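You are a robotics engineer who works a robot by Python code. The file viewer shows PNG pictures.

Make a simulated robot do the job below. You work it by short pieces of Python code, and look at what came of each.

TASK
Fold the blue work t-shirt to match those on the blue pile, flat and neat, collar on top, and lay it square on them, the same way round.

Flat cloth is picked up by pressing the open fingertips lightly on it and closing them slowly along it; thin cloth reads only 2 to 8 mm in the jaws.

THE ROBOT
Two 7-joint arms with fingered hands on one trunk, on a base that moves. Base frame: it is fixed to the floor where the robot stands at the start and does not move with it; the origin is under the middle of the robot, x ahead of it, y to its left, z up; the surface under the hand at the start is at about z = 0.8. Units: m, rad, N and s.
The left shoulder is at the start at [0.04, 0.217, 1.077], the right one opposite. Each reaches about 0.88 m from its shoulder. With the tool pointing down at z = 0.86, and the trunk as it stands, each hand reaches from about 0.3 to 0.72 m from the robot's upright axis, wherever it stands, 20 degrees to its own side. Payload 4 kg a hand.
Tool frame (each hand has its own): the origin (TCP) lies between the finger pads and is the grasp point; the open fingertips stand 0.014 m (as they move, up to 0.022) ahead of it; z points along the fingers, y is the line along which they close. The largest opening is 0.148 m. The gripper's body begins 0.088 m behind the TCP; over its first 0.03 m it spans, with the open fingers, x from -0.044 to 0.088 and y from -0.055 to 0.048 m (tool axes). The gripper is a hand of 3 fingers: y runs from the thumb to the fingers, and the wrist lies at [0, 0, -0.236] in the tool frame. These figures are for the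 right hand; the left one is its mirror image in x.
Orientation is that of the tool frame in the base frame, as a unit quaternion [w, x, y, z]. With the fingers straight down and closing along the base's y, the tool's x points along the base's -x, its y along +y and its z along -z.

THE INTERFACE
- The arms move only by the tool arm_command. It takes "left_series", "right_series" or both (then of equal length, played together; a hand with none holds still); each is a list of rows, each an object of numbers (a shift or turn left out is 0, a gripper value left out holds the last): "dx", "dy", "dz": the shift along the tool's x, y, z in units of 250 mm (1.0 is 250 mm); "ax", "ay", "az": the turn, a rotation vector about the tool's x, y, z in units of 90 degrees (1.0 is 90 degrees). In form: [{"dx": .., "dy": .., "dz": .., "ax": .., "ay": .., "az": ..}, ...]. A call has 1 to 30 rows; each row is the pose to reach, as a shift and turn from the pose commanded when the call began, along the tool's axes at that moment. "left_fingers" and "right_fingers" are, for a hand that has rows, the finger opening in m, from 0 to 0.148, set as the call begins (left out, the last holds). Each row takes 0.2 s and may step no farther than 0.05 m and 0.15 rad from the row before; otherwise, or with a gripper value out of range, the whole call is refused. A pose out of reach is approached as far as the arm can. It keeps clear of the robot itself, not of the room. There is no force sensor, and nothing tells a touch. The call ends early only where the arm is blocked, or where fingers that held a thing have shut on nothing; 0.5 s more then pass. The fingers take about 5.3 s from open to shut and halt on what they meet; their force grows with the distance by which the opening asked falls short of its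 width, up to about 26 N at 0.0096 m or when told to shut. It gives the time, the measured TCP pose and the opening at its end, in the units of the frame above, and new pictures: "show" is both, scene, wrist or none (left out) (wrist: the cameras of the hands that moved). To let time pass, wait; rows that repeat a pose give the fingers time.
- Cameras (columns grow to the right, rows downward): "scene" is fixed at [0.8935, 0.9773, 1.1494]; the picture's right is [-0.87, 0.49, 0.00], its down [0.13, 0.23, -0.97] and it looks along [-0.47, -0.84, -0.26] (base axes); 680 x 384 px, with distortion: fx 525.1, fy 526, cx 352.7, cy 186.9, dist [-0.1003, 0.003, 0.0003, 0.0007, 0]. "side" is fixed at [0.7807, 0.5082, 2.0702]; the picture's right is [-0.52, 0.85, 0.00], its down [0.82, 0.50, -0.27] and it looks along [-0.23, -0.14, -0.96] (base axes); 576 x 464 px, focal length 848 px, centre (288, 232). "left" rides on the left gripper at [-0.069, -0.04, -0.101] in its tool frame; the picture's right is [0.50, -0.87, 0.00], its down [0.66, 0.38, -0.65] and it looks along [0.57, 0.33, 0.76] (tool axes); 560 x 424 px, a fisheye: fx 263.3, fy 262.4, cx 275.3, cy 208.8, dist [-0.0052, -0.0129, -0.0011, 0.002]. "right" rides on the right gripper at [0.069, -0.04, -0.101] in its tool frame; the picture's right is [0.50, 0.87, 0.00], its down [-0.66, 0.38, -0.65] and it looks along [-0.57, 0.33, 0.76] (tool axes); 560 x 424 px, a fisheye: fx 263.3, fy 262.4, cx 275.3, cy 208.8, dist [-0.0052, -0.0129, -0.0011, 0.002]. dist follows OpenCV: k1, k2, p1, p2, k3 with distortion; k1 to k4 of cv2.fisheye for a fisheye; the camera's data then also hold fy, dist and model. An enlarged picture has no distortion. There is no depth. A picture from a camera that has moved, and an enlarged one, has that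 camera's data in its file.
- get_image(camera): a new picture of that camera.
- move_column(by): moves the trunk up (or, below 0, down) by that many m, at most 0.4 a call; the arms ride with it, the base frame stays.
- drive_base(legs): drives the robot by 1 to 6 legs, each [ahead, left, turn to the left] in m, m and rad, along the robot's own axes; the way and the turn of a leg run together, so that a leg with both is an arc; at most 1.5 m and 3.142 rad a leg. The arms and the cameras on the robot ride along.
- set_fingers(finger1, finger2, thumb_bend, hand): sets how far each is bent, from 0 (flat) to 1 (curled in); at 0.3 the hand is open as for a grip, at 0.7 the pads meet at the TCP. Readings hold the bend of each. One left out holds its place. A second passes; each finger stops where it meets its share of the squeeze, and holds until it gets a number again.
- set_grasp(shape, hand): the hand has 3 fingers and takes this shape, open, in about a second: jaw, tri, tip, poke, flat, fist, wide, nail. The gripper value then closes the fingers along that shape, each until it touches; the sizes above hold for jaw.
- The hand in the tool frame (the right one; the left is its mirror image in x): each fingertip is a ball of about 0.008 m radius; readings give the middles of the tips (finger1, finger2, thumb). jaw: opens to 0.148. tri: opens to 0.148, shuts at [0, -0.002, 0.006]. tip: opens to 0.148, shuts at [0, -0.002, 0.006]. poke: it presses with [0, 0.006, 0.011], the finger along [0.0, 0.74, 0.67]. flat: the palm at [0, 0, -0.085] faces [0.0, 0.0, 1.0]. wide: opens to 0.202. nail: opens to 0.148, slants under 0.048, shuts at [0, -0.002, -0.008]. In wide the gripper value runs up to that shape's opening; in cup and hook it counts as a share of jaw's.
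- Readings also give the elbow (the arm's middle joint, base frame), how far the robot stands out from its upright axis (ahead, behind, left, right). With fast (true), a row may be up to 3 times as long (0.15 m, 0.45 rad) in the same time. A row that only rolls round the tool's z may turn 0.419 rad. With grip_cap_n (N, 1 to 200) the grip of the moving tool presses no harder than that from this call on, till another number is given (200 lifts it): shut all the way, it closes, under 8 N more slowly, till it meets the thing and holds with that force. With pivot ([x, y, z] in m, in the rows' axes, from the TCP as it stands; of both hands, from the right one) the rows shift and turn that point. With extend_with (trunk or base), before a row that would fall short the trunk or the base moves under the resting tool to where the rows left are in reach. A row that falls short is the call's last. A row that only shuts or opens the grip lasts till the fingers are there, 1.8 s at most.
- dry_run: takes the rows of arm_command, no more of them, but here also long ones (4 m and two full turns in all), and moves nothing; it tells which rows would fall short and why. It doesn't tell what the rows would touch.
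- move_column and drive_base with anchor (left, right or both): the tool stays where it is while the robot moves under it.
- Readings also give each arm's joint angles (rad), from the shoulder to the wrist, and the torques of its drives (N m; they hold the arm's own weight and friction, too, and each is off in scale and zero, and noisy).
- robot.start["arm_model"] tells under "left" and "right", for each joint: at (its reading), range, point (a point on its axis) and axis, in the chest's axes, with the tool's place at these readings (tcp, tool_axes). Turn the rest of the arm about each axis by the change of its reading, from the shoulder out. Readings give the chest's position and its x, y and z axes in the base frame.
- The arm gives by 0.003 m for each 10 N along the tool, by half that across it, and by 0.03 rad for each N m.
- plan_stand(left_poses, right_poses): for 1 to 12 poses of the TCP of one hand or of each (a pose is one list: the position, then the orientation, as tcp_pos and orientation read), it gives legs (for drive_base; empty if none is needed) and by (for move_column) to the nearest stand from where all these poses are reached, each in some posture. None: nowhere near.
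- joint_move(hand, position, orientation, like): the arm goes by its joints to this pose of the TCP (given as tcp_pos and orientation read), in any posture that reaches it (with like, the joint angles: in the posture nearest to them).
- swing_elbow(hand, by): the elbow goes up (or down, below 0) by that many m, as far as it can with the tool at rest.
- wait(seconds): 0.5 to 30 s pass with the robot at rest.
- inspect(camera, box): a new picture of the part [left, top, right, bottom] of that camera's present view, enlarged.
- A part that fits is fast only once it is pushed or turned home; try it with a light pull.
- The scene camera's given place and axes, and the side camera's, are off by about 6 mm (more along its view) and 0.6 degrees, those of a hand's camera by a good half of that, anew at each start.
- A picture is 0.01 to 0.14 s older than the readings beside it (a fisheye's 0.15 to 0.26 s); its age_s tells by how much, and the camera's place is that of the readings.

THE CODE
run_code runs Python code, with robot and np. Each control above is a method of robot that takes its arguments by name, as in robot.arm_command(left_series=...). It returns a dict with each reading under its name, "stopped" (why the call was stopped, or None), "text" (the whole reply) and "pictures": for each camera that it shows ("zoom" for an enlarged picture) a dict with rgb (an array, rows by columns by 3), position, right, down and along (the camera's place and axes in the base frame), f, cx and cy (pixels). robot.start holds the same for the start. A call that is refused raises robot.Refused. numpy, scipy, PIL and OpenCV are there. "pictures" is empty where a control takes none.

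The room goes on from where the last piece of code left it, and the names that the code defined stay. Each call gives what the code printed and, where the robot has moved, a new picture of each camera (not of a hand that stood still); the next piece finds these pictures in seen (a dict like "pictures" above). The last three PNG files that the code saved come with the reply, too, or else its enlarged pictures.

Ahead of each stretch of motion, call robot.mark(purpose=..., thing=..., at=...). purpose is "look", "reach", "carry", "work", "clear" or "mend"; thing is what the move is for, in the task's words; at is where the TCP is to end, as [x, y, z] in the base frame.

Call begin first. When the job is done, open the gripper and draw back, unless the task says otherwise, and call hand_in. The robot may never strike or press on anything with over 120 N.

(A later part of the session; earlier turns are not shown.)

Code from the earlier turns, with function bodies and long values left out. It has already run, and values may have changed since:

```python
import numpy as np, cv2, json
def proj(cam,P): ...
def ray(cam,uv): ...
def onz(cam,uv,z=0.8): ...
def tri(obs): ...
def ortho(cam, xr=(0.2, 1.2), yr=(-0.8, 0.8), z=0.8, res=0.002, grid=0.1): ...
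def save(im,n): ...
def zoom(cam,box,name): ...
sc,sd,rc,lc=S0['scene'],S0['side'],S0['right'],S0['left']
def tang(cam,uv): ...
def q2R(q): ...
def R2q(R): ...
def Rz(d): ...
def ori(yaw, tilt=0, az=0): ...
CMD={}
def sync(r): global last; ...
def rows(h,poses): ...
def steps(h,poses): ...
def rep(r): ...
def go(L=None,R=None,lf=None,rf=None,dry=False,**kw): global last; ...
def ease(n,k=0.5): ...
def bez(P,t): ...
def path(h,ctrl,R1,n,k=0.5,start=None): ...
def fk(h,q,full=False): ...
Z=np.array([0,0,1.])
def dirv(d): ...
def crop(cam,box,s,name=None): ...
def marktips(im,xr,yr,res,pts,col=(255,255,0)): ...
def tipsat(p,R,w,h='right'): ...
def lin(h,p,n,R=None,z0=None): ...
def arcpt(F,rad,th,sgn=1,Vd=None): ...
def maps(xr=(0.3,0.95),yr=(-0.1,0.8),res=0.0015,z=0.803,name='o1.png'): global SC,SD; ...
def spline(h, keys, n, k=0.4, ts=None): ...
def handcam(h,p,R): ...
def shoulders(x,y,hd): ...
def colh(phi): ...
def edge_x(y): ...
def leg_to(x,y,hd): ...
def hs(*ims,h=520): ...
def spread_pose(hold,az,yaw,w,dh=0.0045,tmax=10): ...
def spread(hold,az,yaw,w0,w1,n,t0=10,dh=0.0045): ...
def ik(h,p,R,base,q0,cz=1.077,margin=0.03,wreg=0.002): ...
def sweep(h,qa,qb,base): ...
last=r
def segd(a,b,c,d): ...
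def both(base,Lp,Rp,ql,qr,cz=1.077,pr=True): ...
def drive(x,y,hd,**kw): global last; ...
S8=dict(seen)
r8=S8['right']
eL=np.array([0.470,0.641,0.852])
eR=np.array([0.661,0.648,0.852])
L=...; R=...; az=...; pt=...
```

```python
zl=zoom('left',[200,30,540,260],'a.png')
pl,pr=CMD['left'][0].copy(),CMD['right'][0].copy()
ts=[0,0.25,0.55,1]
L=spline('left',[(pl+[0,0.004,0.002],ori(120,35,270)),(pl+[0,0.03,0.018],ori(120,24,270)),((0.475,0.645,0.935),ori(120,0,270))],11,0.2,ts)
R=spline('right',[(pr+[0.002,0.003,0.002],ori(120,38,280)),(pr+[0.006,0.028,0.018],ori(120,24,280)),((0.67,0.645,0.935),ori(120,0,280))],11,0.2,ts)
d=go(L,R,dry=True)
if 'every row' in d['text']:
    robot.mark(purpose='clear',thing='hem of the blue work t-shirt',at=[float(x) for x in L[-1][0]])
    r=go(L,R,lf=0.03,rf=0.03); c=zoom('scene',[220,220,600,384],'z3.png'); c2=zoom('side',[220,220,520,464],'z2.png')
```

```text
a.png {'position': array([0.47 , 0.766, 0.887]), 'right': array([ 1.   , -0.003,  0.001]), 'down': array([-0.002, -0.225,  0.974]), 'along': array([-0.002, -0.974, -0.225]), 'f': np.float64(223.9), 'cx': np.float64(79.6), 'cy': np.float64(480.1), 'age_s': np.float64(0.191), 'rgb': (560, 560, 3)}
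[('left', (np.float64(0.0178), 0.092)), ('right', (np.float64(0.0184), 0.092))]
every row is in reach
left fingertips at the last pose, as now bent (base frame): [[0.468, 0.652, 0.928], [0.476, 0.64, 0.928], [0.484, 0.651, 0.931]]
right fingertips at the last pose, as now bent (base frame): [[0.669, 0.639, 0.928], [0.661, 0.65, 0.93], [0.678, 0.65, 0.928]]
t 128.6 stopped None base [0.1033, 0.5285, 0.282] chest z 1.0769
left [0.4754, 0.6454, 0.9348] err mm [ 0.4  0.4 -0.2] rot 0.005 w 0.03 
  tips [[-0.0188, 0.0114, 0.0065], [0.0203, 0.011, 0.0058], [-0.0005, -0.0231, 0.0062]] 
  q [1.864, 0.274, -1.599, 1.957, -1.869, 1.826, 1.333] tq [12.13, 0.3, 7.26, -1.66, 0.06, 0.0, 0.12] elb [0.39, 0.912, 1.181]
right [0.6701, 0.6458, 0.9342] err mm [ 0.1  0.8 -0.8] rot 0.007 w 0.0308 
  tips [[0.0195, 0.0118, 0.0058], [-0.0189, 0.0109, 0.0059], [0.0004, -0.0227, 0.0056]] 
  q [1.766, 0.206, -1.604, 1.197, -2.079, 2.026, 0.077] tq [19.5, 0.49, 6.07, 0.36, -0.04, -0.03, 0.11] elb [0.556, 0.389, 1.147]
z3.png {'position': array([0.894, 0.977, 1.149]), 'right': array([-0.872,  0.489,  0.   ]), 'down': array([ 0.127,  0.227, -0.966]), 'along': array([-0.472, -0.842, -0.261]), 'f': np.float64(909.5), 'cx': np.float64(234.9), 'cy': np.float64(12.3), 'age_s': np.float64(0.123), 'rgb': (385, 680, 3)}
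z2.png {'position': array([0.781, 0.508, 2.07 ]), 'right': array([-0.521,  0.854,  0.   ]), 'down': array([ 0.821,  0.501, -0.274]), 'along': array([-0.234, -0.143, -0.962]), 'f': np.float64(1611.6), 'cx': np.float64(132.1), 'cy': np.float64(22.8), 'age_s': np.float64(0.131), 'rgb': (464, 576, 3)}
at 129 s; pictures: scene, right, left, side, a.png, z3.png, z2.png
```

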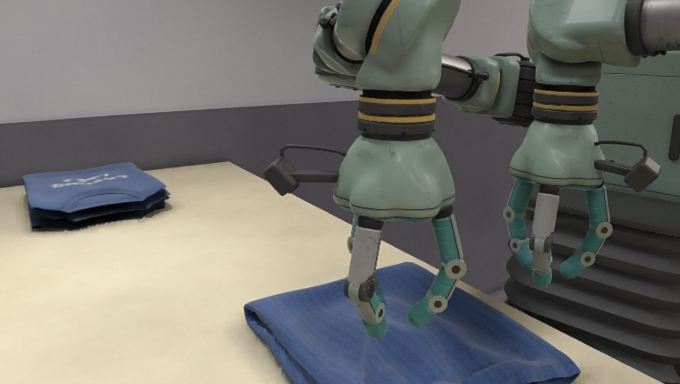

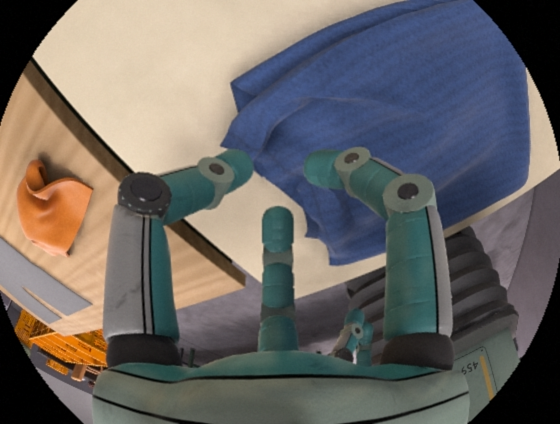

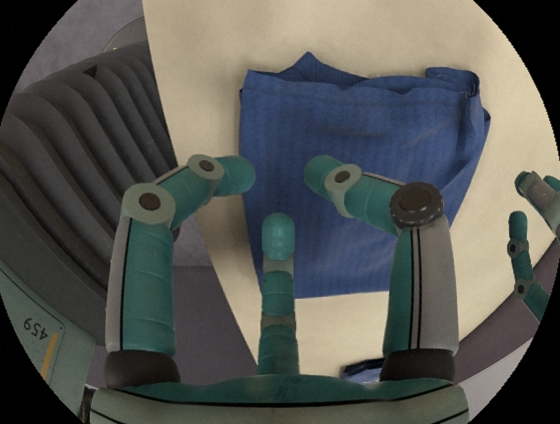

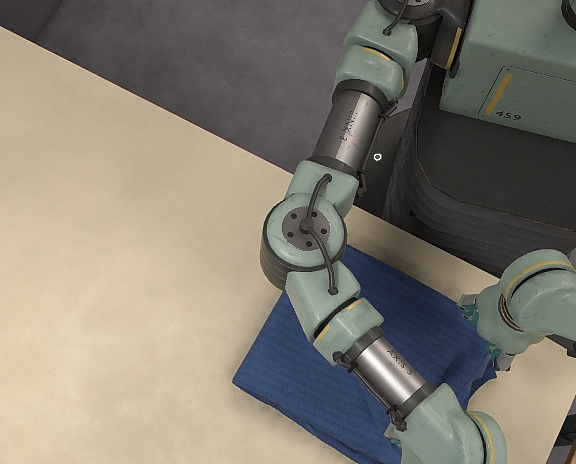

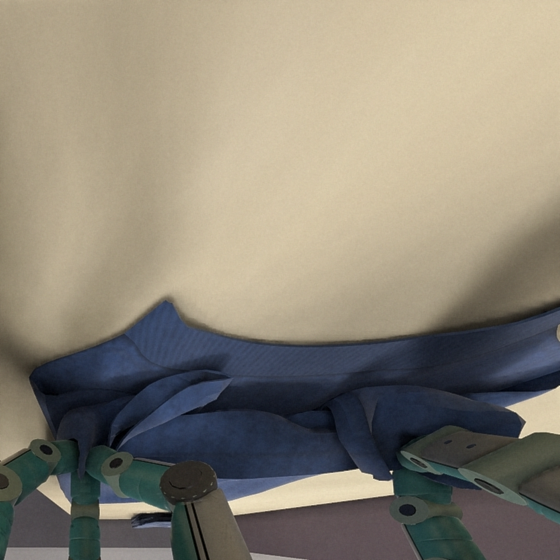

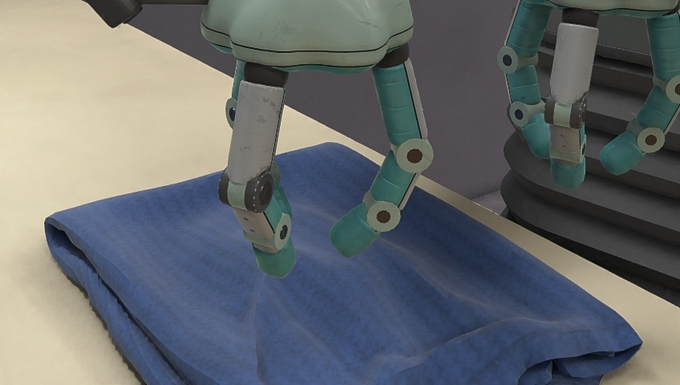

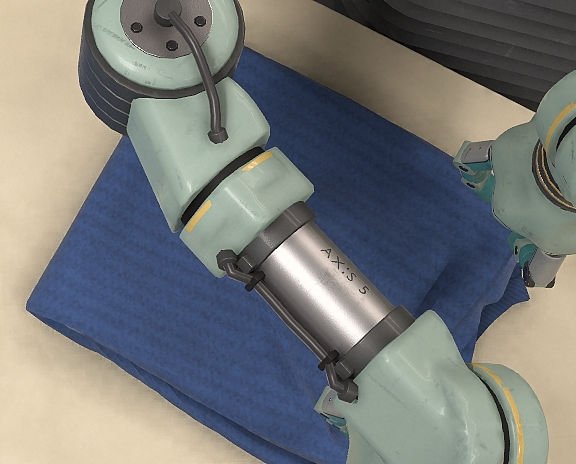

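```python
S9=dict(seen)
zl=zoom('left',[230,40,500,200],'a.png'); zr=zoom('right',[200,50,360,210],'b.png'); save(hs(zl['rgb'],zr['rgb'],h=650),'z1.png')
save(np.hstack([ortho(S9[c_],(0.40,0.76),(0.32,0.74),0.82,0.0007,0.05) for c_ in('left','right')]),'o1.png')
zs=zoom('scene',[440,320,600,384],'c.png')
```

```text
a.png {'position': array([0.476, 0.726, 1.035]), 'right': array([ 1.   , -0.004, -0.002]), 'down': array([-0.002, -0.752,  0.659]), 'along': array([-0.004, -0.659, -0.752]), 'f': np.float64(320.5), 'cx': np.float64(65.3), 'cy': np.float64(471.6), 'age_s': np.float64(0.201), 'rgb': (560, 560, 3)}
b.png {'position': array([0.739, 0.606, 1.035]), 'right': array([-0.499, -0.866,  0.008]), 'down': array([-0.655,  0.384,  0.651]), 'along': array([-0.567,  0.319, -0.759]), 'f': np.float64(765.2), 'cx': np.float64(262.2), 'cy': np.float64(556.3), 'age_s': np.float64(0.198), 'rgb': (560, 560, 3)}
c.png {'position': array([0.894, 0.977, 1.149]), 'right': array([-0.872,  0.489,  0.   ]), 'down': array([ 0.127,  0.227, -0.966]), 'along': array([-0.472, -0.842, -0.261]), 'f': np.float64(2115.0), 'cx': np.float64(-354.9), 'cy': np.float64(-481.5), 'age_s': np.float64(0.123), 'rgb': (385, 680, 3)}
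at 129 s; pictures: z1.png, o1.png, c.png
```

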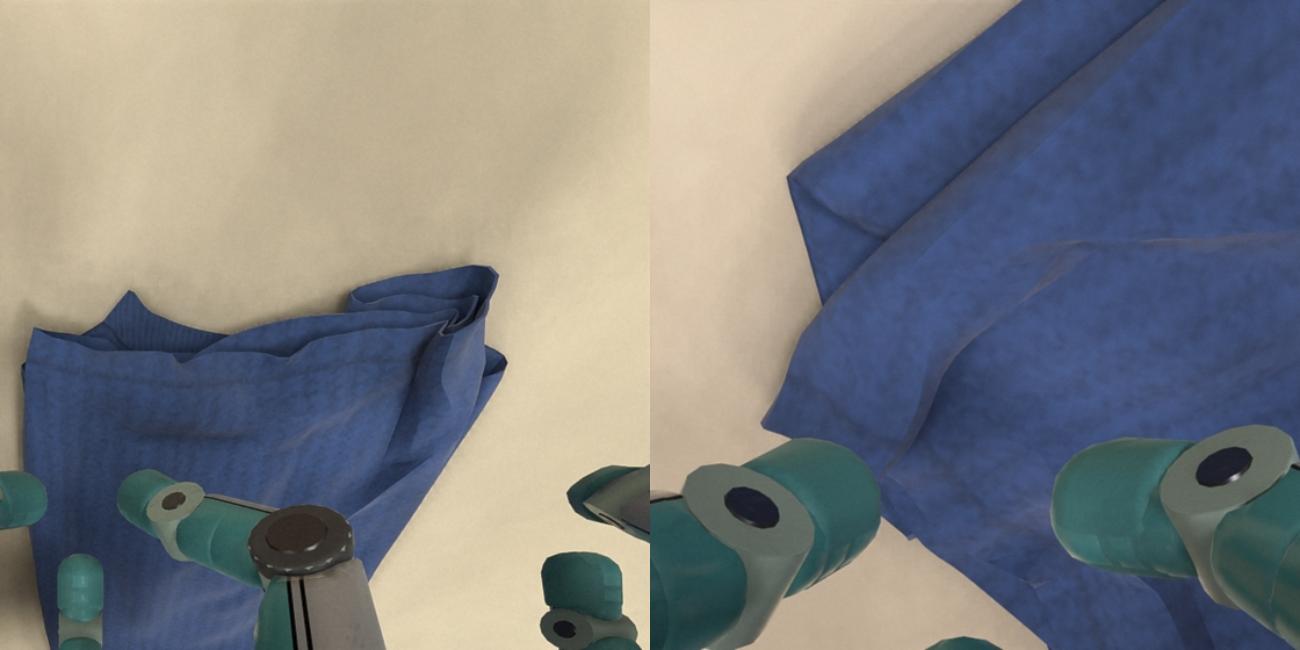

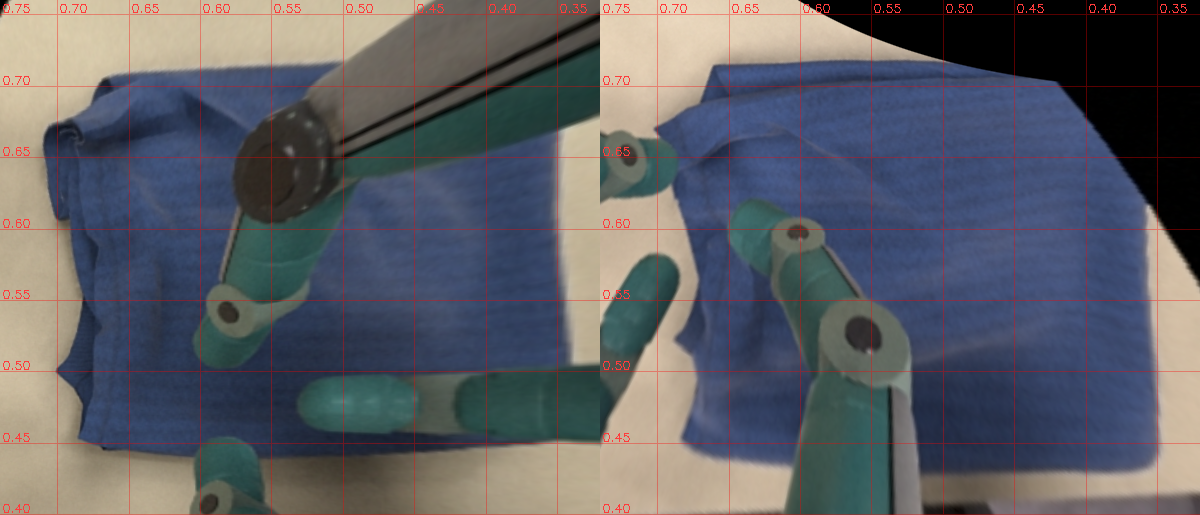

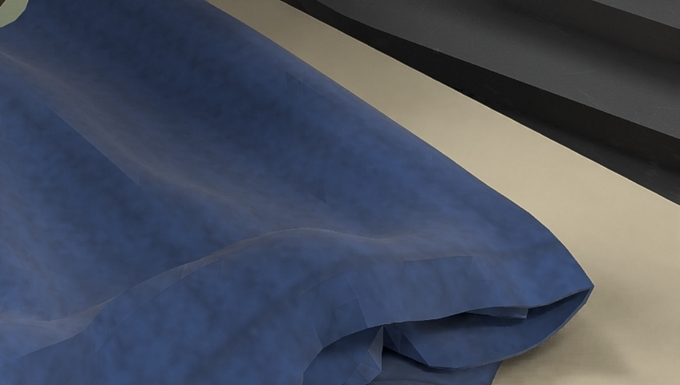

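```python
PA=7.0; PU=dirv(90+PA); PV=dirv(PA)     # pile axes: PU toward the collar, PV toward the wall
foldC=np.array([0.885,-0.485,0])
def lay(s,z,half=0.115):  # s: distance of the hands from the pile's fold edge toward the collar
    c=foldC+PU*s+Z*z; return c+PV*half,c-PV*half
def best(h,p,yaw,base,q0,cz,azs,tmin=0):
    for t in range(tmin,75,6):
        for az in azs:
            q,e,a,pts=ik(h,p,ori(yaw,t,az),base,q0,cz,margin=0.05)
            if e<0.001 and a<0.01 and q[3]>0.35: return t,az,q,pts
    return None
qL0=np.array([1.7,0.3,-1.7,0.8,-2,1.3,-1.]); qR0=np.array([1.7,0.1,-1.7,0.8,-2,1.3,2.])
for hd,by in[(-25,-0.27),(-32,-0.27),(-38,-0.24),(-32,-0.21)]:
    bx=edge_x(by+0.03)-colh(hd-3.2)-0.02; base=(bx,by,hd); print(np.round(base,3))
    for s,z,cz in[(0.02,0.885,1.077),(0.17,1.03,1.077),(0.26,1.12,1.2),(0.36,1.19,1.25)]:
        a,b=lay(s,z); A_=best('left',a,-23,base,qL0,cz,[7,-10,-25],12); B_=best('right',b,-83,base,qR0,cz,[7,25,45],12)
        f=lambda X: None if X is None else (X[0],X[1],X[2].round(1).tolist())
        print('  ',s,f(A_),f(B_), None if B_ is None else B_[3][3].round(2))
```

```text
[  0.151  -0.27  -25.   ]
   0.02 (48, -10, [1.6, 0.1, -1.8, 0.5, -2.2, 1.0, -1.1]) (12, 7, [1.7, -0.1, -1.7, 0.7, -2.0, 1.6, 2.9]) [ 0.45 -0.56  1.11]
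   0.17 (30, -10, [1.9, 0.3, -1.8, 0.6, -2.0, 1.5, -1.8]) (18, 25, [1.8, -0.3, -1.2, 0.7, -2.4, 2.0, 3.0]) [ 0.45 -0.48  1.16]
   0.26 (18, -10, [1.8, 0.4, -1.8, 0.4, -1.9, 1.7, -2.1]) (42, 45, [2.3, -0.4, -2.4, 1.3, 0.1, 0.5, 3.0]) [ 0.4  -0.46  1.41]
   0.36 (18, 7, [2.0, 0.6, -2.0, 0.7, -2.0, 1.8, -2.1]) (54, 25, [2.0, -0.4, -1.7, 1.4, 1.3, -1.0, 1.8]) [ 0.44 -0.47  1.38]
[  0.152  -0.27  -32.   ]
   0.02 (36, -25, [1.6, 0.3, -1.7, 0.5, -2.0, 1.1, -1.5]) (18, 7, [1.6, -0.2, -1.6, 0.7, -2.0, 1.5, 3.0]) [ 0.43 -0.56  1.1 ]
   0.17 (24, 7, [1.9, 0.4, -1.9, 0.4, -2.0, 1.7, -1.9]) (36, 45, [2.2, -0.3, -2.3, 0.9, -0.4, 0.9, 3.0]) [ 0.39 -0.51  1.26]
   0.26 (18, 7, [2.0, 0.6, -2.0, 0.7, -2.0, 1.7, -1.9]) (48, 25, [2.0, -0.3, -1.9, 1.4, 1.6, -0.7, 1.5]) [ 0.4  -0.52  1.35]
   0.36 (12, 7, [2.0, 0.8, -2.0, 0.6, -2.0, 1.9, -2.2]) (60, 45, [1.9, -0.4, -1.7, 1.3, 1.5, -0.5, 1.5]) [ 0.42 -0.51  1.35]
[  0.153  -0.24  -38.   ]
   0.02 (36, -10, [1.6, 0.3, -1.8, 0.5, -2.1, 1.2, -1.3]) (24, 7, [1.6, -0.3, -1.6, 0.7, -2.0, 1.4, 2.9]) [ 0.4  -0.55  1.09]
   0.17 (24, 7, [2.0, 0.5, -2.0, 0.6, -2.0, 1.7, -1.8]) (36, 45, [2.0, -0.3, -2.0, 0.8, -0.8, 1.1, 3.0]) [ 0.38 -0.5   1.22]
   0.26 (12, 7, [2.0, 0.7, -2.0, 0.6, -2.0, 1.9, -2.0]) (54, 25, [2.1, -0.4, -2.0, 1.4, 1.4, -0.4, 1.6]) [ 0.37 -0.49  1.37]
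   0.36 (12, 7, [2.1, 0.9, -2.1, 0.8, -2.0, 1.9, -2.1]) (66, 45, [1.8, -0.4, -1.7, 1.3, 1.3, -0.4, 1.4]) [ 0.4  -0.51  1.31]
[  0.149  -0.21  -32.   ]
   0.02 (48, -25, [1.6, 0.2, -1.7, 0.5, -2.1, 0.9, -1.1]) (18, 7, [1.6, -0.2, -1.6, 0.6, -1.9, 1.5, 2.8]) [ 0.42 -0.52  1.1 ]
   0.17 (30, -10, [1.9, 0.4, -1.9, 0.6, -2.0, 1.5, -1.7]) (24, 7, [1.7, -0.3, -1.1, 0.8, -2.5, 1.9, 3.0]) [ 0.42 -0.46  1.14]
   0.26 (18, 7, [1.9, 0.5, -1.9, 0.5, -2.0, 1.8, -2.0]) (42, 45, [2.2, -0.3, -2.3, 1.2, -0.2, 0.6, 3.0]) [ 0.38 -0.45  1.38]
   0.36 (12, 7, [2.0, 0.6, -2.0, 0.5, -2.0, 1.9, -2.2]) (48, 25, [1.9, -0.4, -1.6, 1.3, 1.6, -1.0, 1.5]) [ 0.41 -0.45  1.37]
at 129 s; pictures: none, as the robot has not moved
```

```python
robot.mark(purpose='reach',thing='folded edge of the blue work t-shirt',at=[0.455,0.37,0.818])
r=drive(0.112,0.40,16)
oL=ori(150,5.7,90); oR=ori(97,5.7,97)
hl=np.array([0.455,0.37,0.885]); hr=np.array([0.707,0.38,0.885])
L=path('left',[hl+[0,0.03,0.05],hl],oL,9,0.6); R=path('right',[hr+[0,0.03,0.05],hr],oR,9,0.6)
d=go(L,R,dry=True)
if 'every row' in d['text']:
    r=go(L,R,lf=0.04,rf=0.04)
    zl=zoom('left',[200,60,360,220],'a.png'); zr=zoom('right',[200,60,360,220],'b.png'); save(hs(zl['rgb'],zr['rgb']),'z1.png')
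    gL=np.array([0.4545,0.370,0]); gR=np.array([0.7075,0.380,0])
    xr,yr=(0.40,0.54),(0.31,0.45); a=marktips(ortho(zl,xr,yr,0.815,0.00025,0.02),xr,yr,0.00025,tipsat(gL,oL,0.04))
    xr,yr=(0.62,0.76),(0.31,0.45); b=marktips(ortho(zr,xr,yr,0.815,0.00025,0.02),xr,yr,0.00025,tipsat(gR,oR,0.04))
    n=min(a.shape[0],b.shape[0]); save(np.hstack([a[:n],b[:n]]),'o1.png')
```

```text
t 130.7 stopped None base [0.1109, 0.3982, 0.281] chest z 1.077
left [0.4843, 0.515, 0.9347] err mm [0. 0. 0.] rot 0.0 w 0.03 
  tips [[-0.0188, 0.0114, 0.0065], [0.0203, 0.011, 0.0058], [-0.0005, -0.0231, 0.0062]] 
  q [1.864, 0.272, -1.599, 1.957, -1.869, 1.826, 1.333] tq [12.06, 0.32, 7.29, -1.87, 0.06, -0.03, 0.11] elb [0.4, 0.782, 1.181]
right [0.6792, 0.515, 0.9338] err mm [0. 0. 0.] rot 0.0 w 0.0308 
  tips [[0.0195, 0.0118, 0.0058], [-0.0189, 0.0109, 0.0059], [0.0004, -0.0227, 0.0056]] 
  q [1.765, 0.209, -1.602, 1.199, -2.079, 2.023, 0.079] tq [19.81, -0.34, 5.67, 0.03, 0.0, 0.12, 0.08] elb [0.565, 0.258, 1.147]
[('left', (np.float64(0.0246), 0.077)), ('right', (np.float64(0.0228), 0.06))]
every row is in reach
left fingertips at the last pose, as now bent (base frame): [[0.432, 0.371, 0.879], [0.466, 0.352, 0.877], [0.466, 0.391, 0.881]]
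right fingertips at the last pose, as now bent (base frame): [[0.697, 0.36, 0.877], [0.694, 0.398, 0.881], [0.73, 0.384, 0.879]]
t 133.8 stopped None base [0.1109, 0.3982, 0.281] chest z 1.0769
left [0.4547, 0.3706, 0.8846] err mm [-0.3  0.6 -0.4] rot 0.005 w 0.0406 
  tips [[-0.0238, 0.0135, 0.0053], [0.0256, 0.014, 0.006], [0.0001, -0.0281, 0.0055]] 
  q [1.775, -0.18, -1.609, 1.789, -1.991, 1.894, 2.112] tq [11.09, 1.5, 7.18, -1.09, 0.05, 0.0, 0.09] elb [0.448, 0.625, 1.148]
right [0.7068, 0.3803, 0.8855] err mm [-0.2  0.3  0.5] rot 0.002 w 0.041 
  tips [[0.0242, 0.0142, 0.0057], [-0.0246, 0.0141, 0.006], [0.0005, -0.0279, 0.0056]] 
  q [1.628, 0.604, -1.518, 1.473, -2.103, 1.911, 0.419] tq [18.89, -0.99, 6.78, 0.76, 0.08, 0.04, 0.13] elb [0.564, 0.116, 1.098]
a.png {'position': array([0.415, 0.429, 0.992]), 'right': array([0.867, 0.497, 0.048]), 'down': array([ 0.379, -0.718,  0.584]), 'along': array([ 0.324, -0.488, -0.81 ]), 'f': np.float64(785.8), 'cx': np.float64(262.1), 'cy': np.float64(524.8), 'age_s': np.float64(0.179), 'rgb': (560, 560, 3)}
b.png {'position': array([0.756, 0.307, 0.979]), 'right': array([-0.8  , -0.598, -0.049]), 'down': array([-0.446,  0.538,  0.715]), 'along': array([-0.402,  0.594, -0.697]), 'f': np.float64(785.8), 'cx': np.float64(262.1), 'cy': np.float64(524.8), 'age_s': np.float64(0.209), 'rgb': (560, 560, 3)}
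at 134 s; pictures: scene, right, left, side, b.png, z1.png, o1.png
```

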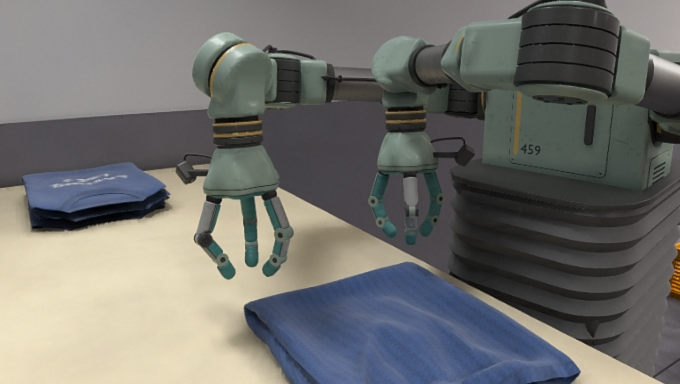

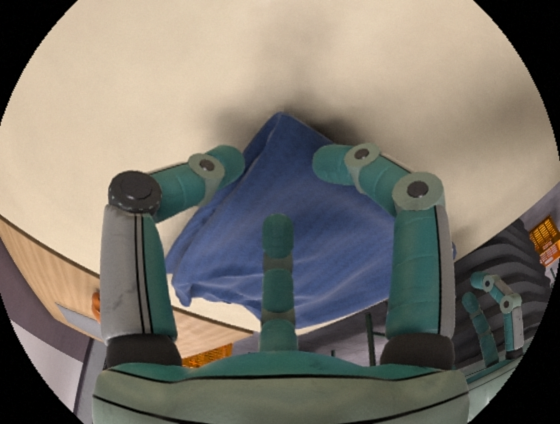

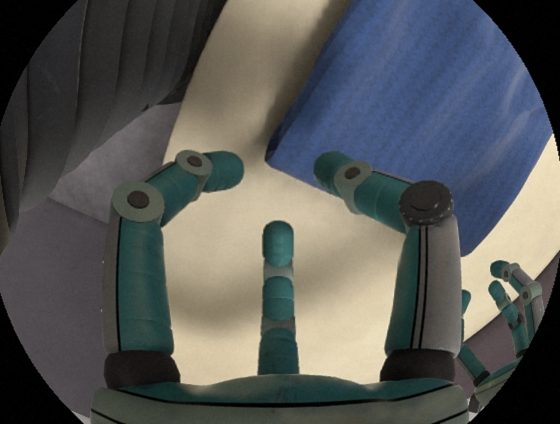

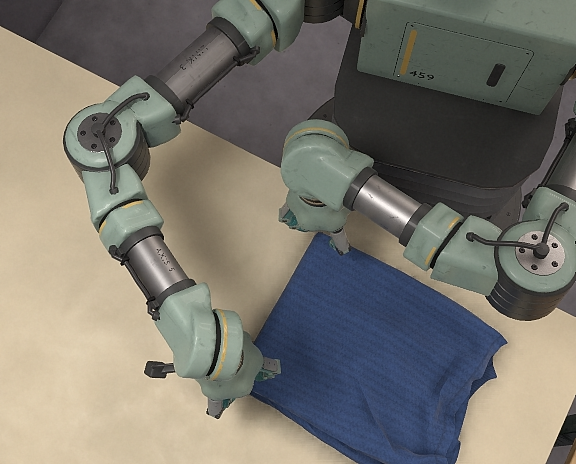

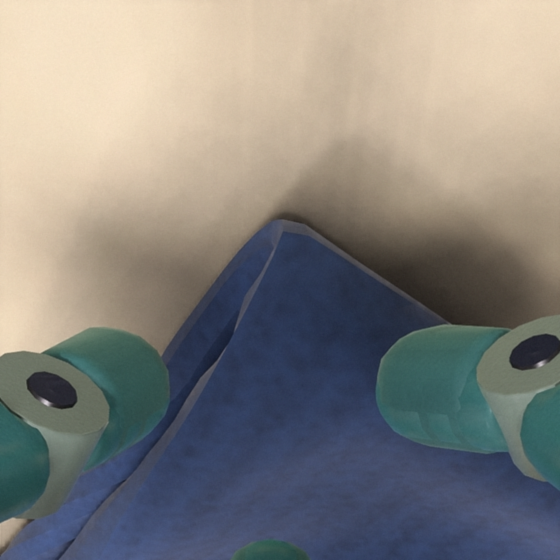

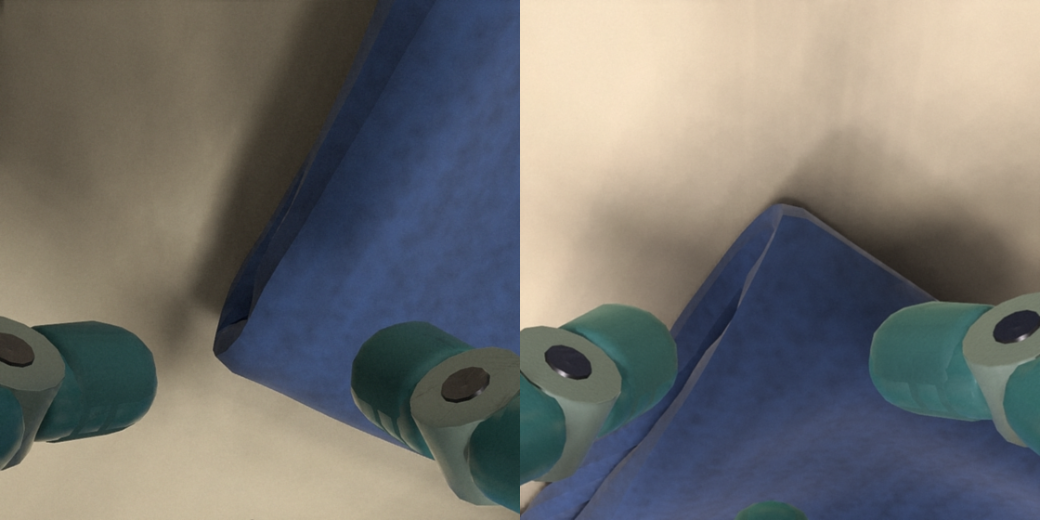

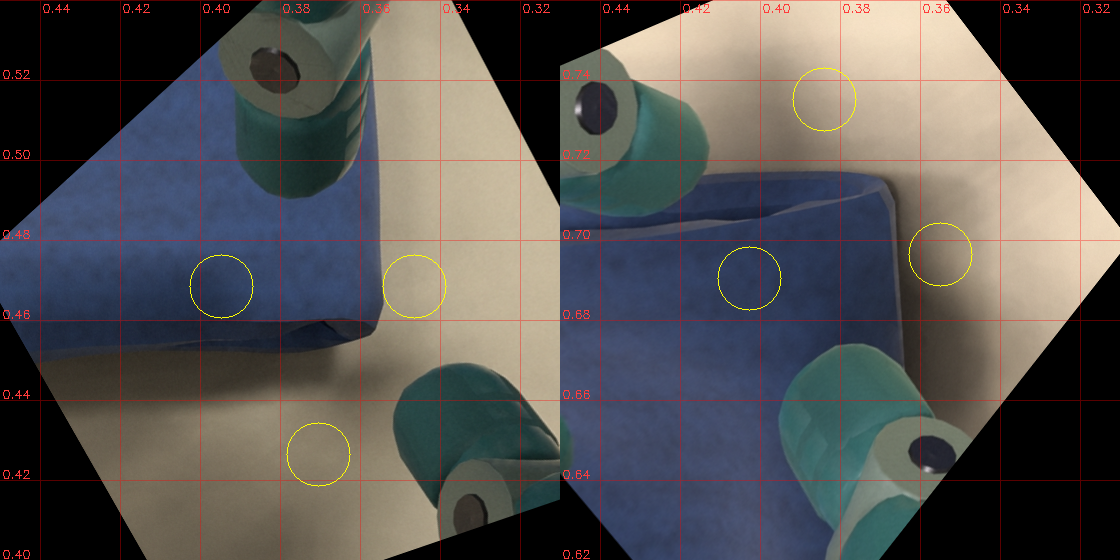

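```python
gL=np.array([0.462,0.369,0.8165]); gR=np.array([0.7025,0.380,0.8160])
print(np.round(tipsat(gL,oL,0.04),4),np.round(tipsat(gR,oR,0.04),4))
r=go(path('left',[gL+Z*0.03,gL],oL,6,1.0),path('right',[gR+Z*0.03,gR],oR,6,1.0))
zl=zoom('left',[200,110,360,270],'a.png'); zr=zoom('right',[200,110,360,270],'b.png'); save(hs(zl['rgb'],zr['rgb']),'z1.png'); zs=zoom('scene',[220,230,460,350],'c.png')
```

```text
[[0.476  0.3455 0.8081]
 [0.434  0.3696 0.8105]
 [0.476  0.3937 0.8129]] [[0.6915 0.3549 0.8076]
 [0.6856 0.4028 0.8124]
 [0.7302 0.384  0.81  ]]
t 135.6 stopped None base [0.1109, 0.3982, 0.281] chest z 1.077
left [0.461, 0.3694, 0.8185] err mm [-1.   0.4  2. ] rot 0.008 w 0.0413 
  tips [[-0.0238, 0.0135, 0.0053], [0.0256, 0.014, 0.006], [0.0003, -0.0276, 0.0049]] 
  q [1.656, -0.199, -1.721, 1.766, -2.084, 1.81, 2.152] tq [10.06, 0.32, 5.47, -0.9, 0.36, -0.05, -0.05] elb [0.454, 0.62, 1.1031]
right [0.7017, 0.381, 0.8185] err mm [-0.8  1.   2.5] rot 0.006 w 0.0413 
  tips [[0.0242, 0.0142, 0.0057], [-0.0239, 0.0136, 0.0051], [0.0005, -0.0279, 0.0056]] 
  q [1.496, 0.613, -1.517, 1.501, -2.143, 1.791, 0.485] tq [15.35, 0.42, 5.39, 0.51, -0.09, 0.03, 0.03] elb [0.563, 0.113, 1.056]
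a.png {'position': array([0.421, 0.427, 0.926]), 'right': array([0.866, 0.496, 0.053]), 'down': array([ 0.377, -0.72 ,  0.582]), 'along': array([ 0.327, -0.484, -0.812]), 'f': np.float64(846.5), 'cx': np.float64(262.3), 'cy': np.float64(349.6), 'age_s': np.float64(0.189), 'rgb': (560, 560, 3)}
b.png {'position': array([0.751, 0.307, 0.912]), 'right': array([-0.799, -0.599, -0.052]), 'down': array([-0.447,  0.534,  0.718]), 'along': array([-0.402,  0.597, -0.694]), 'f': np.float64(846.5), 'cx': np.float64(262.3), 'cy': np.float64(349.6), 'age_s': np.float64(0.214), 'rgb': (560, 560, 3)}
c.png {'position': array([0.894, 0.977, 1.149]), 'right': array([-0.872,  0.489,  0.   ]), 'down': array([ 0.127,  0.227, -0.966]), 'along': array([-0.472, -0.842, -0.261]), 'f': np.float64(1464.9), 'cx': np.float64(376.6), 'cy': np.float64(-98.7), 'age_s': np.float64(0.139), 'rgb': (385, 680, 3)}
at 136 s; pictures: scene, right, left, side, b.png, z1.png, c.png
```

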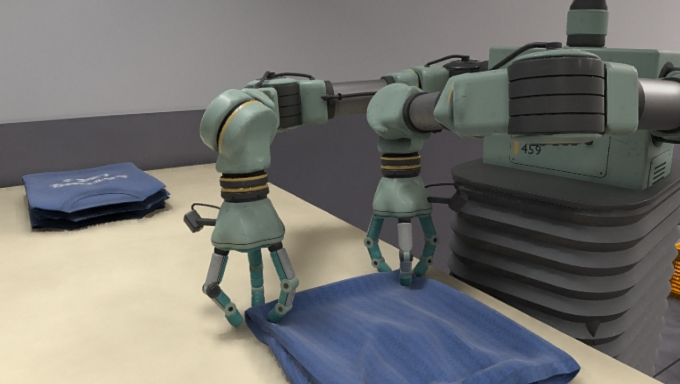

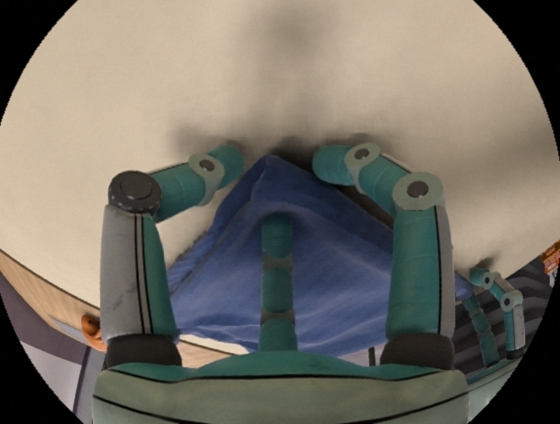

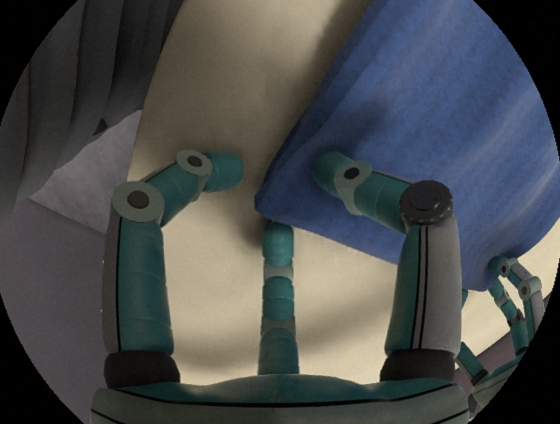

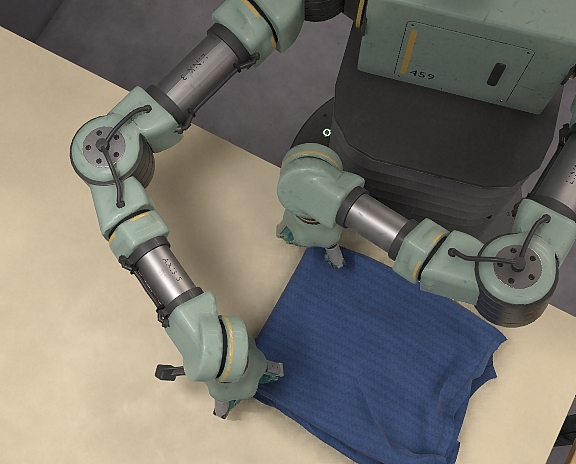

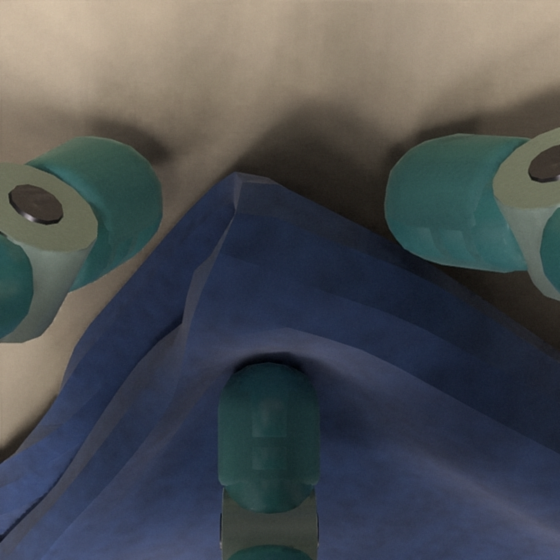

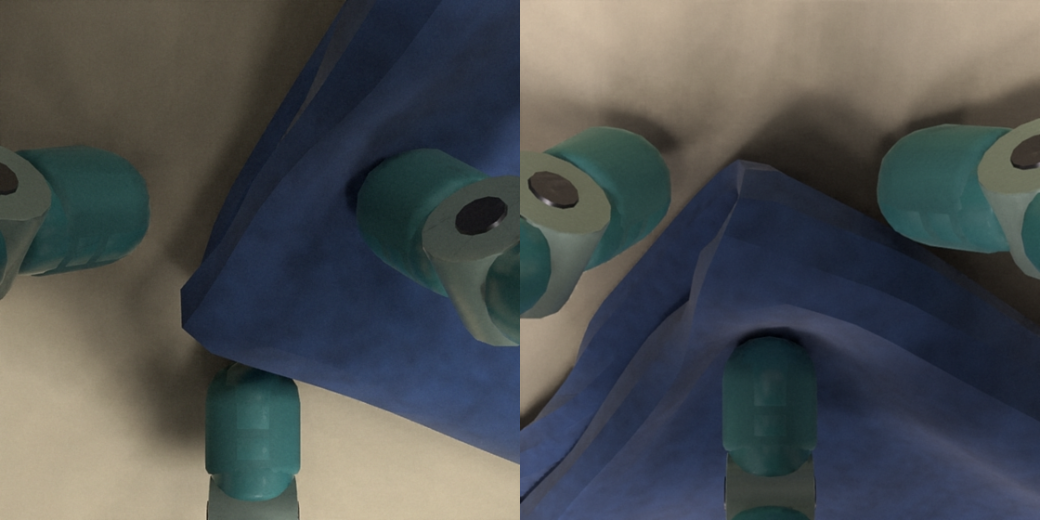

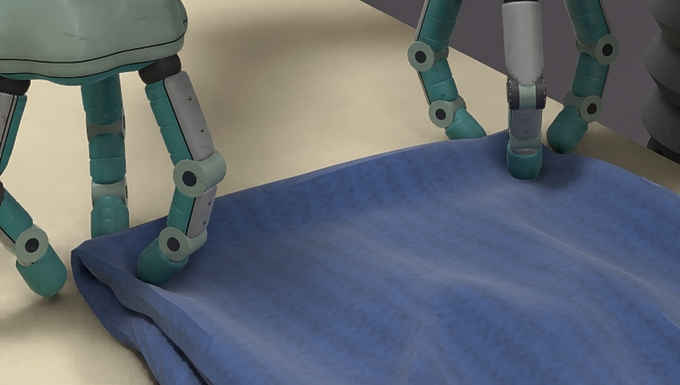

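```python
pL=gL+[0.009,0.012,0.0008]; pR=gR+[-0.010,0.011,0.0008]
r=go(lin('left',pL,8),lin('right',pR,8),lf=0.0,rf=0.0)
zl=zoom('left',[200,110,360,270],'a.png'); zr=zoom('right',[200,110,360,270],'b.png'); save(hs(zl['rgb'],zr['rgb']),'z1.png'); zs=zoom('scene',[220,230,460,350],'c.png')
```

```text
t 138.3 stopped None base [0.1109, 0.3982, 0.281] chest z 1.0769
left [0.47, 0.3808, 0.8186] err mm [-1.  -0.2  1.3] rot 0.004 w 0.0144 
  tips [[-0.0064, -0.0012, 0.0057], [0.0108, -0.0001, 0.0065], [-0.0005, -0.0159, 0.0018]] 
  q [1.66, -0.166, -1.726, 1.766, -2.079, 1.801, 2.122] tq [10.77, 1.17, 6.42, 0.02, 0.2, 0.11, 0.05] elb [0.454, 0.632, 1.104]
right [0.6923, 0.3911, 0.8179] err mm [-0.2  0.1  1.1] rot 0.004 w 0.0066 
  tips [[0.0093, 0.0092, 0.0065], [-0.0108, 0.0062, 0.0032], [0.0001, -0.0066, 0.0047]] 
  q [1.494, 0.599, -1.515, 1.531, -2.154, 1.794, 0.529] tq [16.44, 0.22, 5.7, 1.35, 0.06, 0.06, 0.1] elb [0.565, 0.118, 1.055]
a.png {'position': array([0.43 , 0.439, 0.926]), 'right': array([0.867, 0.496, 0.049]), 'down': array([ 0.378, -0.719,  0.584]), 'along': array([ 0.325, -0.488, -0.81 ]), 'f': np.float64(846.5), 'cx': np.float64(262.3), 'cy': np.float64(349.6), 'age_s': np.float64(0.194), 'rgb': (560, 560, 3)}
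b.png {'position': array([0.741, 0.317, 0.912]), 'right': array([-0.8  , -0.598, -0.05 ]), 'down': array([-0.446,  0.537,  0.716]), 'along': array([-0.402,  0.594, -0.697]), 'f': np.float64(846.5), 'cx': np.float64(262.3), 'cy': np.float64(349.6), 'age_s': np.float64(0.215), 'rgb': (560, 560, 3)}
c.png {'position': array([0.894, 0.977, 1.149]), 'right': array([-0.872,  0.489,  0.   ]), 'down': array([ 0.127,  0.227, -0.966]), 'along': array([-0.472, -0.842, -0.261]), 'f': np.float64(1464.9), 'cx': np.float64(376.6), 'cy': np.float64(-98.7), 'age_s': np.float64(0.109), 'rgb': (385, 680, 3)}
at 139 s; pictures: scene, right, left, side, b.png, z1.png, c.png
```

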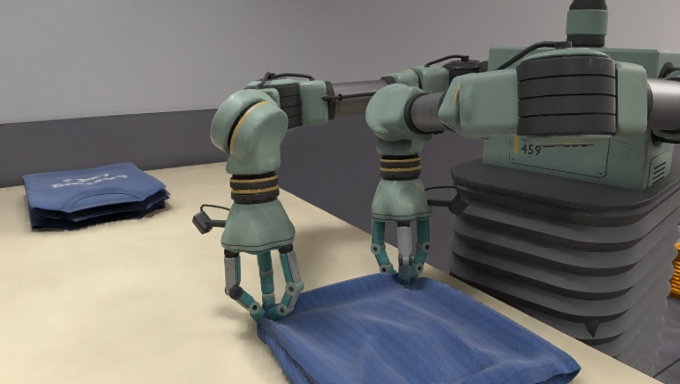

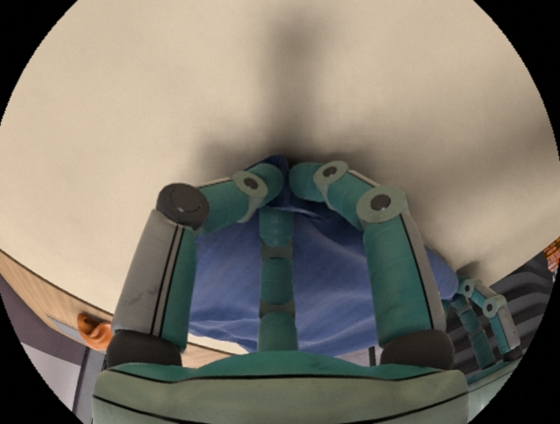

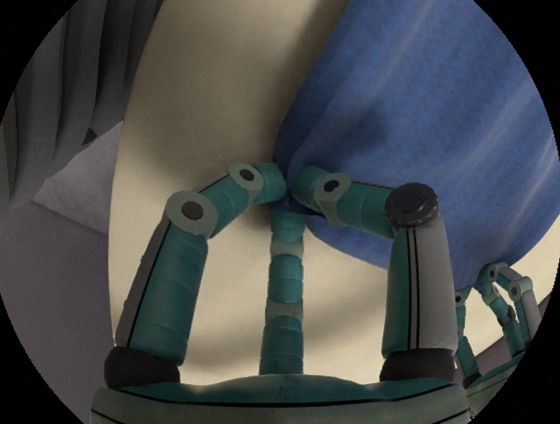

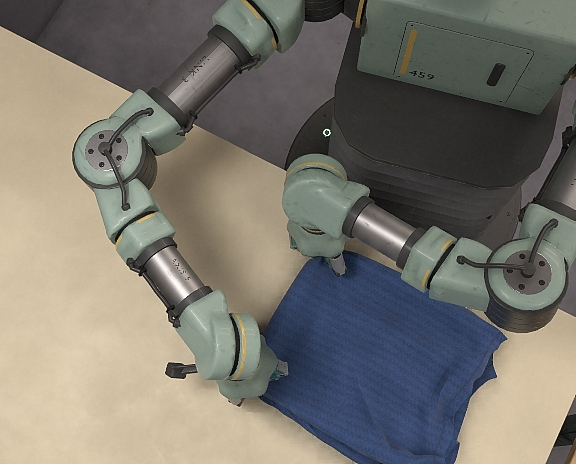

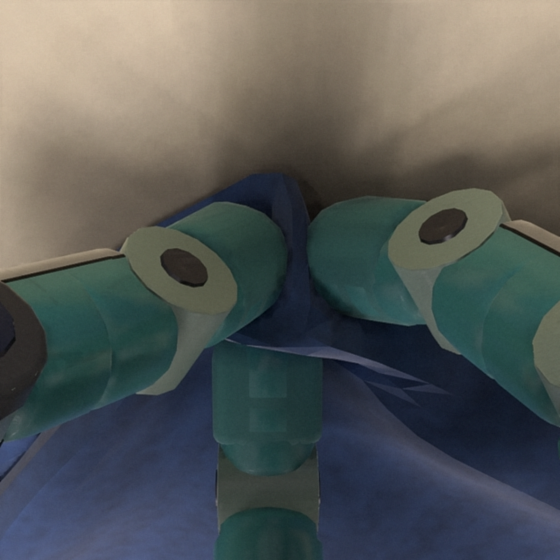

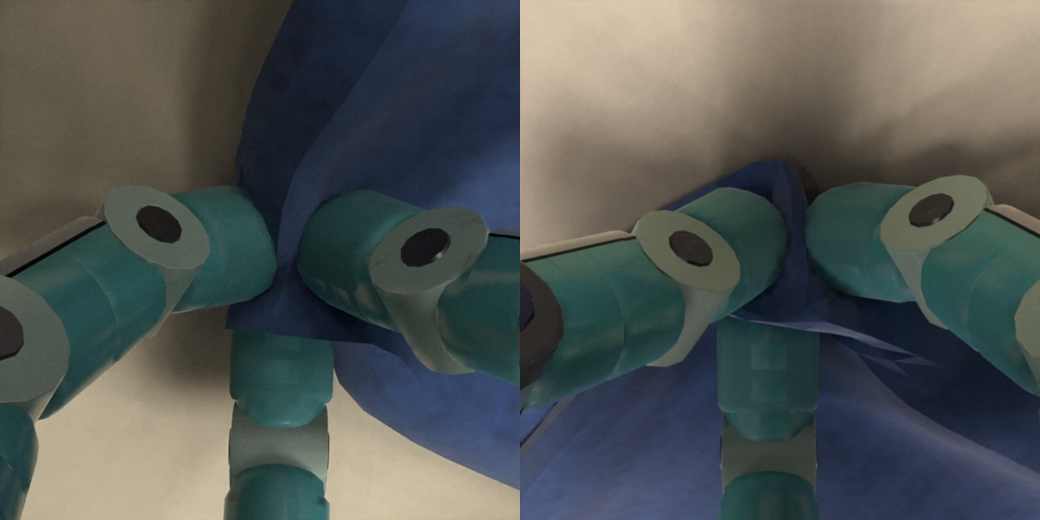

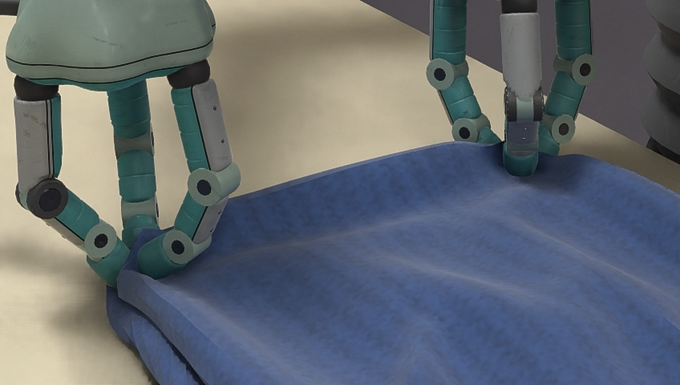

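```python
HS=0.111
def pair(c,z,psi,tL=0,azL=0,tR=0,azR=0,twL=0,twR=0):
    c=np.array([c[0],c[1],z]); d=dirv(psi)*HS; D=psi-2.6
    return (c-d,ori(150+D+twL,tL,azL)),(c+d,ori(97+D+twR,tR,azR))
def layp(s,z,tL,azL,tR,azR,twL=0,twR=0,off=0.0):
    c=foldC+PU*s+PV*(0.0025+off); return pair(c,z,PA-180,tL,azL,tR,azR,twL,twR)
ql=np.array(last['left_joint angles']); qr=np.array(last['right_joint angles'])
B0=(0.1109,0.3982,16.1); B1=(0.134,-0.03,-34); B2=(0.150,-0.205,-34)
for cz in(1.177,):
    a,b=ql,qr; print('cz',cz)
    for K in[pair((0.578,0.43),1.02,2.6),pair((0.572,0.48),1.205,0,5,40,12,30),pair((0.56,0.58),1.23,-38,8,30,12,35),pair((0.549,0.649),1.23,-74,12,20,15,40)]:
        a,b=both(B0,K[0],K[1],a,b,cz)
    print('stance 1')
    for K in[pair((0.72,-0.12),1.23,-148,20,0,24,10,0,6),layp(0.41,1.215,28,0,36,15,0,12),layp(0.33,1.16,28,-5,30,12,0,12),layp(0.20,1.05,40,-15,22,7,0,12)]:
        a,b=both(B1,K[0],K[1],a,b,cz)
    print('stance 2')
    for K in[layp(0.20,1.05,40,-15,32,15,0,12),layp(0.11,0.97,42,-18,26,10,0,12),layp(0.025,0.89,48,-20,24,7,0,12)]:
        a,b=both(B2,K[0],K[1],a,b,cz)
```

```text
cz 1.177
L 0.0 0.0 [ 1.79  0.04 -1.55  1.88 -1.94  1.86  2.02] R 0.0 0.0 [ 1.73  0.41 -1.59  1.36 -2.11  2.02  0.44] gap 0.196 elbR [0.57 0.18 1.23]
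L 0.0 0.0 [ 2.18  0.16 -1.44  1.73 -1.75  2.14  1.61] R 0.0 0.0 [ 2.04  0.3  -1.53  1.22 -2.09  2.14  0.42] gap 0.183 elbR [0.54 0.21 1.34]
L 0.0 0.0 [ 2.31  0.55 -1.64  1.78 -1.78  2.16  0.55] R 0.0 0.0 [ 2.04  0.23 -1.42  1.21 -2.17  2.27  1.1 ] gap 0.22 elbR [0.53 0.24 1.35]
L 0.0 0.0 [ 2.34  0.68 -1.83  1.61 -1.84  2.06 -0.37] R 0.0 0.0 [ 1.96  0.18 -1.2   1.45 -2.35  2.41  1.92] gap 0.222 elbR [0.54 0.26 1.32]
stance 1
L 0.0 0.0 [ 2.34  0.65 -2.07  1.26 -1.96  1.96 -1.15] R 0.0 0.0 [ 1.86 -0.12 -1.02  1.27 -2.53  2.27  2.39] gap 0.212 elbR [ 0.37 -0.36  1.29]
L 0.0 0.0 [ 2.11  0.47 -2.07  0.61 -1.94  1.73 -1.9 ] R 0.0 0.0 [ 1.83 -0.37 -1.05  0.94 -2.47  1.8   2.88] gap 0.151 elbR [ 0.39 -0.28  1.28]
L 0.001 0.0 [ 1.91  0.23 -2.01  0.21 -1.87  1.65 -1.97] R 0.0 0.0 [ 1.75 -0.28 -1.12  0.9  -2.44  1.82  2.73] gap 0.131 elbR [ 0.39 -0.31  1.25]
L 0.004 0.01 [ 1.68  0.08 -1.93  0.19 -1.85  1.15 -1.54] R 0.0 0.0 [ 1.62 -0.21 -1.19  0.62 -2.42  1.73  2.41] gap 0.138 elbR [ 0.39 -0.34  1.21]
stance 2
L 0.058 0.14 [ 1.71  0.27 -1.86  0.06 -1.77  1.33 -1.99] R 0.0 0.0 [ 1.48 -0.29 -1.15  1.11 -2.63  1.71  2.92] gap 0.127 elbR [ 0.42 -0.49  1.16]
L 0.037 0.07 [ 1.54  0.15 -1.84  0.06 -1.75  1.03 -1.72] R 0.0 0.0 [ 1.4  -0.22 -1.19  0.95 -2.59  1.64  2.73] gap 0.137 elbR [ 0.41 -0.51  1.13]
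L 0.004 0.01 [ 1.38  0.05 -1.88  0.06 -1.8   0.66 -1.35] R 0.0 0.0 [ 1.31 -0.19 -1.16  0.68 -2.54  1.46  2.53] gap 0.142 elbR [ 0.4  -0.52  1.1 ]
at 139 s; pictures: none, as the robot has not moved
```

```python
robot.mark(purpose='carry',thing='folded blue work t-shirt to the blue pile',at=[0.99,-0.45,0.89])
r=robot.move_column(by=0.10); sync(r); rep(r)
def pspline(keys,n,k=0.5,ts=None):
    return spline('left',[K[0] for K in keys],n,k,ts),spline('right',[K[1] for K in keys],n,k,ts)
keys=[pair((0.578,0.43),1.02,2.6,3,90,5,60),pair((0.572,0.48),1.195,1,5,40,12,30),pair((0.56,0.57),1.23,-36,8,30,12,35),pair((0.549,0.649),1.23,-74,12,20,15,40)]
L,R=pspline(keys,28,0.6,[0,0.18,0.47,0.73,1])
d=go(L,R,dry=True)
if 'every row' in d['text'] and r['left_width']>0.003 and r['right_width']>0.003:
    r=go(L,R); c=zoom('scene',[200,0,680,384],'z3.png')
```

```text
t 140.8 stopped None base [0.1109, 0.3982, 0.281] chest z 1.1741
left [0.4704, 0.3821, 0.9151] err mm [0. 0. 0.] rot 0.0 w 0.0137 
  tips [[-0.0064, -0.0012, 0.0057], [0.0101, -0.0016, 0.0065], [-0.0003, -0.0142, 0.0022]] 
  q [1.655, -0.162, -1.724, 1.768, -2.082, 1.805, 2.121] tq [11.42, 0.4, 7.23, -0.93, 0.29, 0.04, 0.12] elb [0.454, 0.633, 1.2]
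right [0.6922, 0.3919, 0.915] err mm [0. 0. 0.] rot 0.0 w 0.0062 
  tips [[0.0081, 0.0087, 0.0071], [-0.0113, 0.0049, 0.0018], [0.0001, -0.0066, 0.0047]] 
  q [1.487, 0.597, -1.503, 1.534, -2.168, 1.808, 0.525] tq [18.23, -0.39, 6.61, 0.81, 0.11, -0.1, 0.07] elb [0.565, 0.118, 1.15]
[('left', (np.float64(0.033), 0.115)), ('right', (np.float64(0.0322), 0.116))]
every row is in reach
left fingertips at the last pose, as now bent (base frame): [[0.522, 0.763, 1.225], [0.517, 0.747, 1.222], [0.532, 0.752, 1.231]]
right fingertips at the last pose, as now bent (base frame): [[0.571, 0.549, 1.223], [0.589, 0.55, 1.232], [0.583, 0.537, 1.226]]
t 147.9 stopped None base [0.1109, 0.3982, 0.281] chest z 1.1765
left [0.5176, 0.7563, 1.23] err mm [-0.8  0.6  0. ] rot 0.006 w 0.0133 
  tips [[-0.0058, -0.0007, 0.0056], [0.0097, -0.0038, 0.0052], [-0.0002, -0.0142, 0.0014]] 
  q [2.353, 0.689, -1.819, 1.634, -1.836, 2.07, -0.361] tq [10.96, -3.15, 6.52, -3.91, -0.1, -0.23, 0.09] elb [0.24, 0.881, 1.384]
right [0.5803, 0.542, 1.2308] err mm [ 0.7 -0.3  0.8] rot 0.004 w 0.0062 
  tips [[0.0081, 0.0087, 0.0071], [-0.0113, 0.0059, 0.0018], [0.0001, -0.0066, 0.0047]] 
  q [1.977, 0.199, -1.211, 1.475, -2.304, 2.377, 1.955] tq [16.04, 1.19, 5.99, -0.53, -0.14, -0.11, 0.11] elb [0.538, 0.252, 1.331]
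z3.png {'position': array([0.894, 0.977, 1.149]), 'right': array([-0.872,  0.489,  0.   ]), 'down': array([ 0.127,  0.227, -0.966]), 'along': array([-0.472, -0.842, -0.261]), 'f': np.float64(497.3), 'cx': np.float64(320.0), 'cy': np.float64(187.2), 'age_s': np.float64(0.117), 'rgb': (385, 680, 3)}
at 148 s; pictures: scene, right, left, side, z3.png
```

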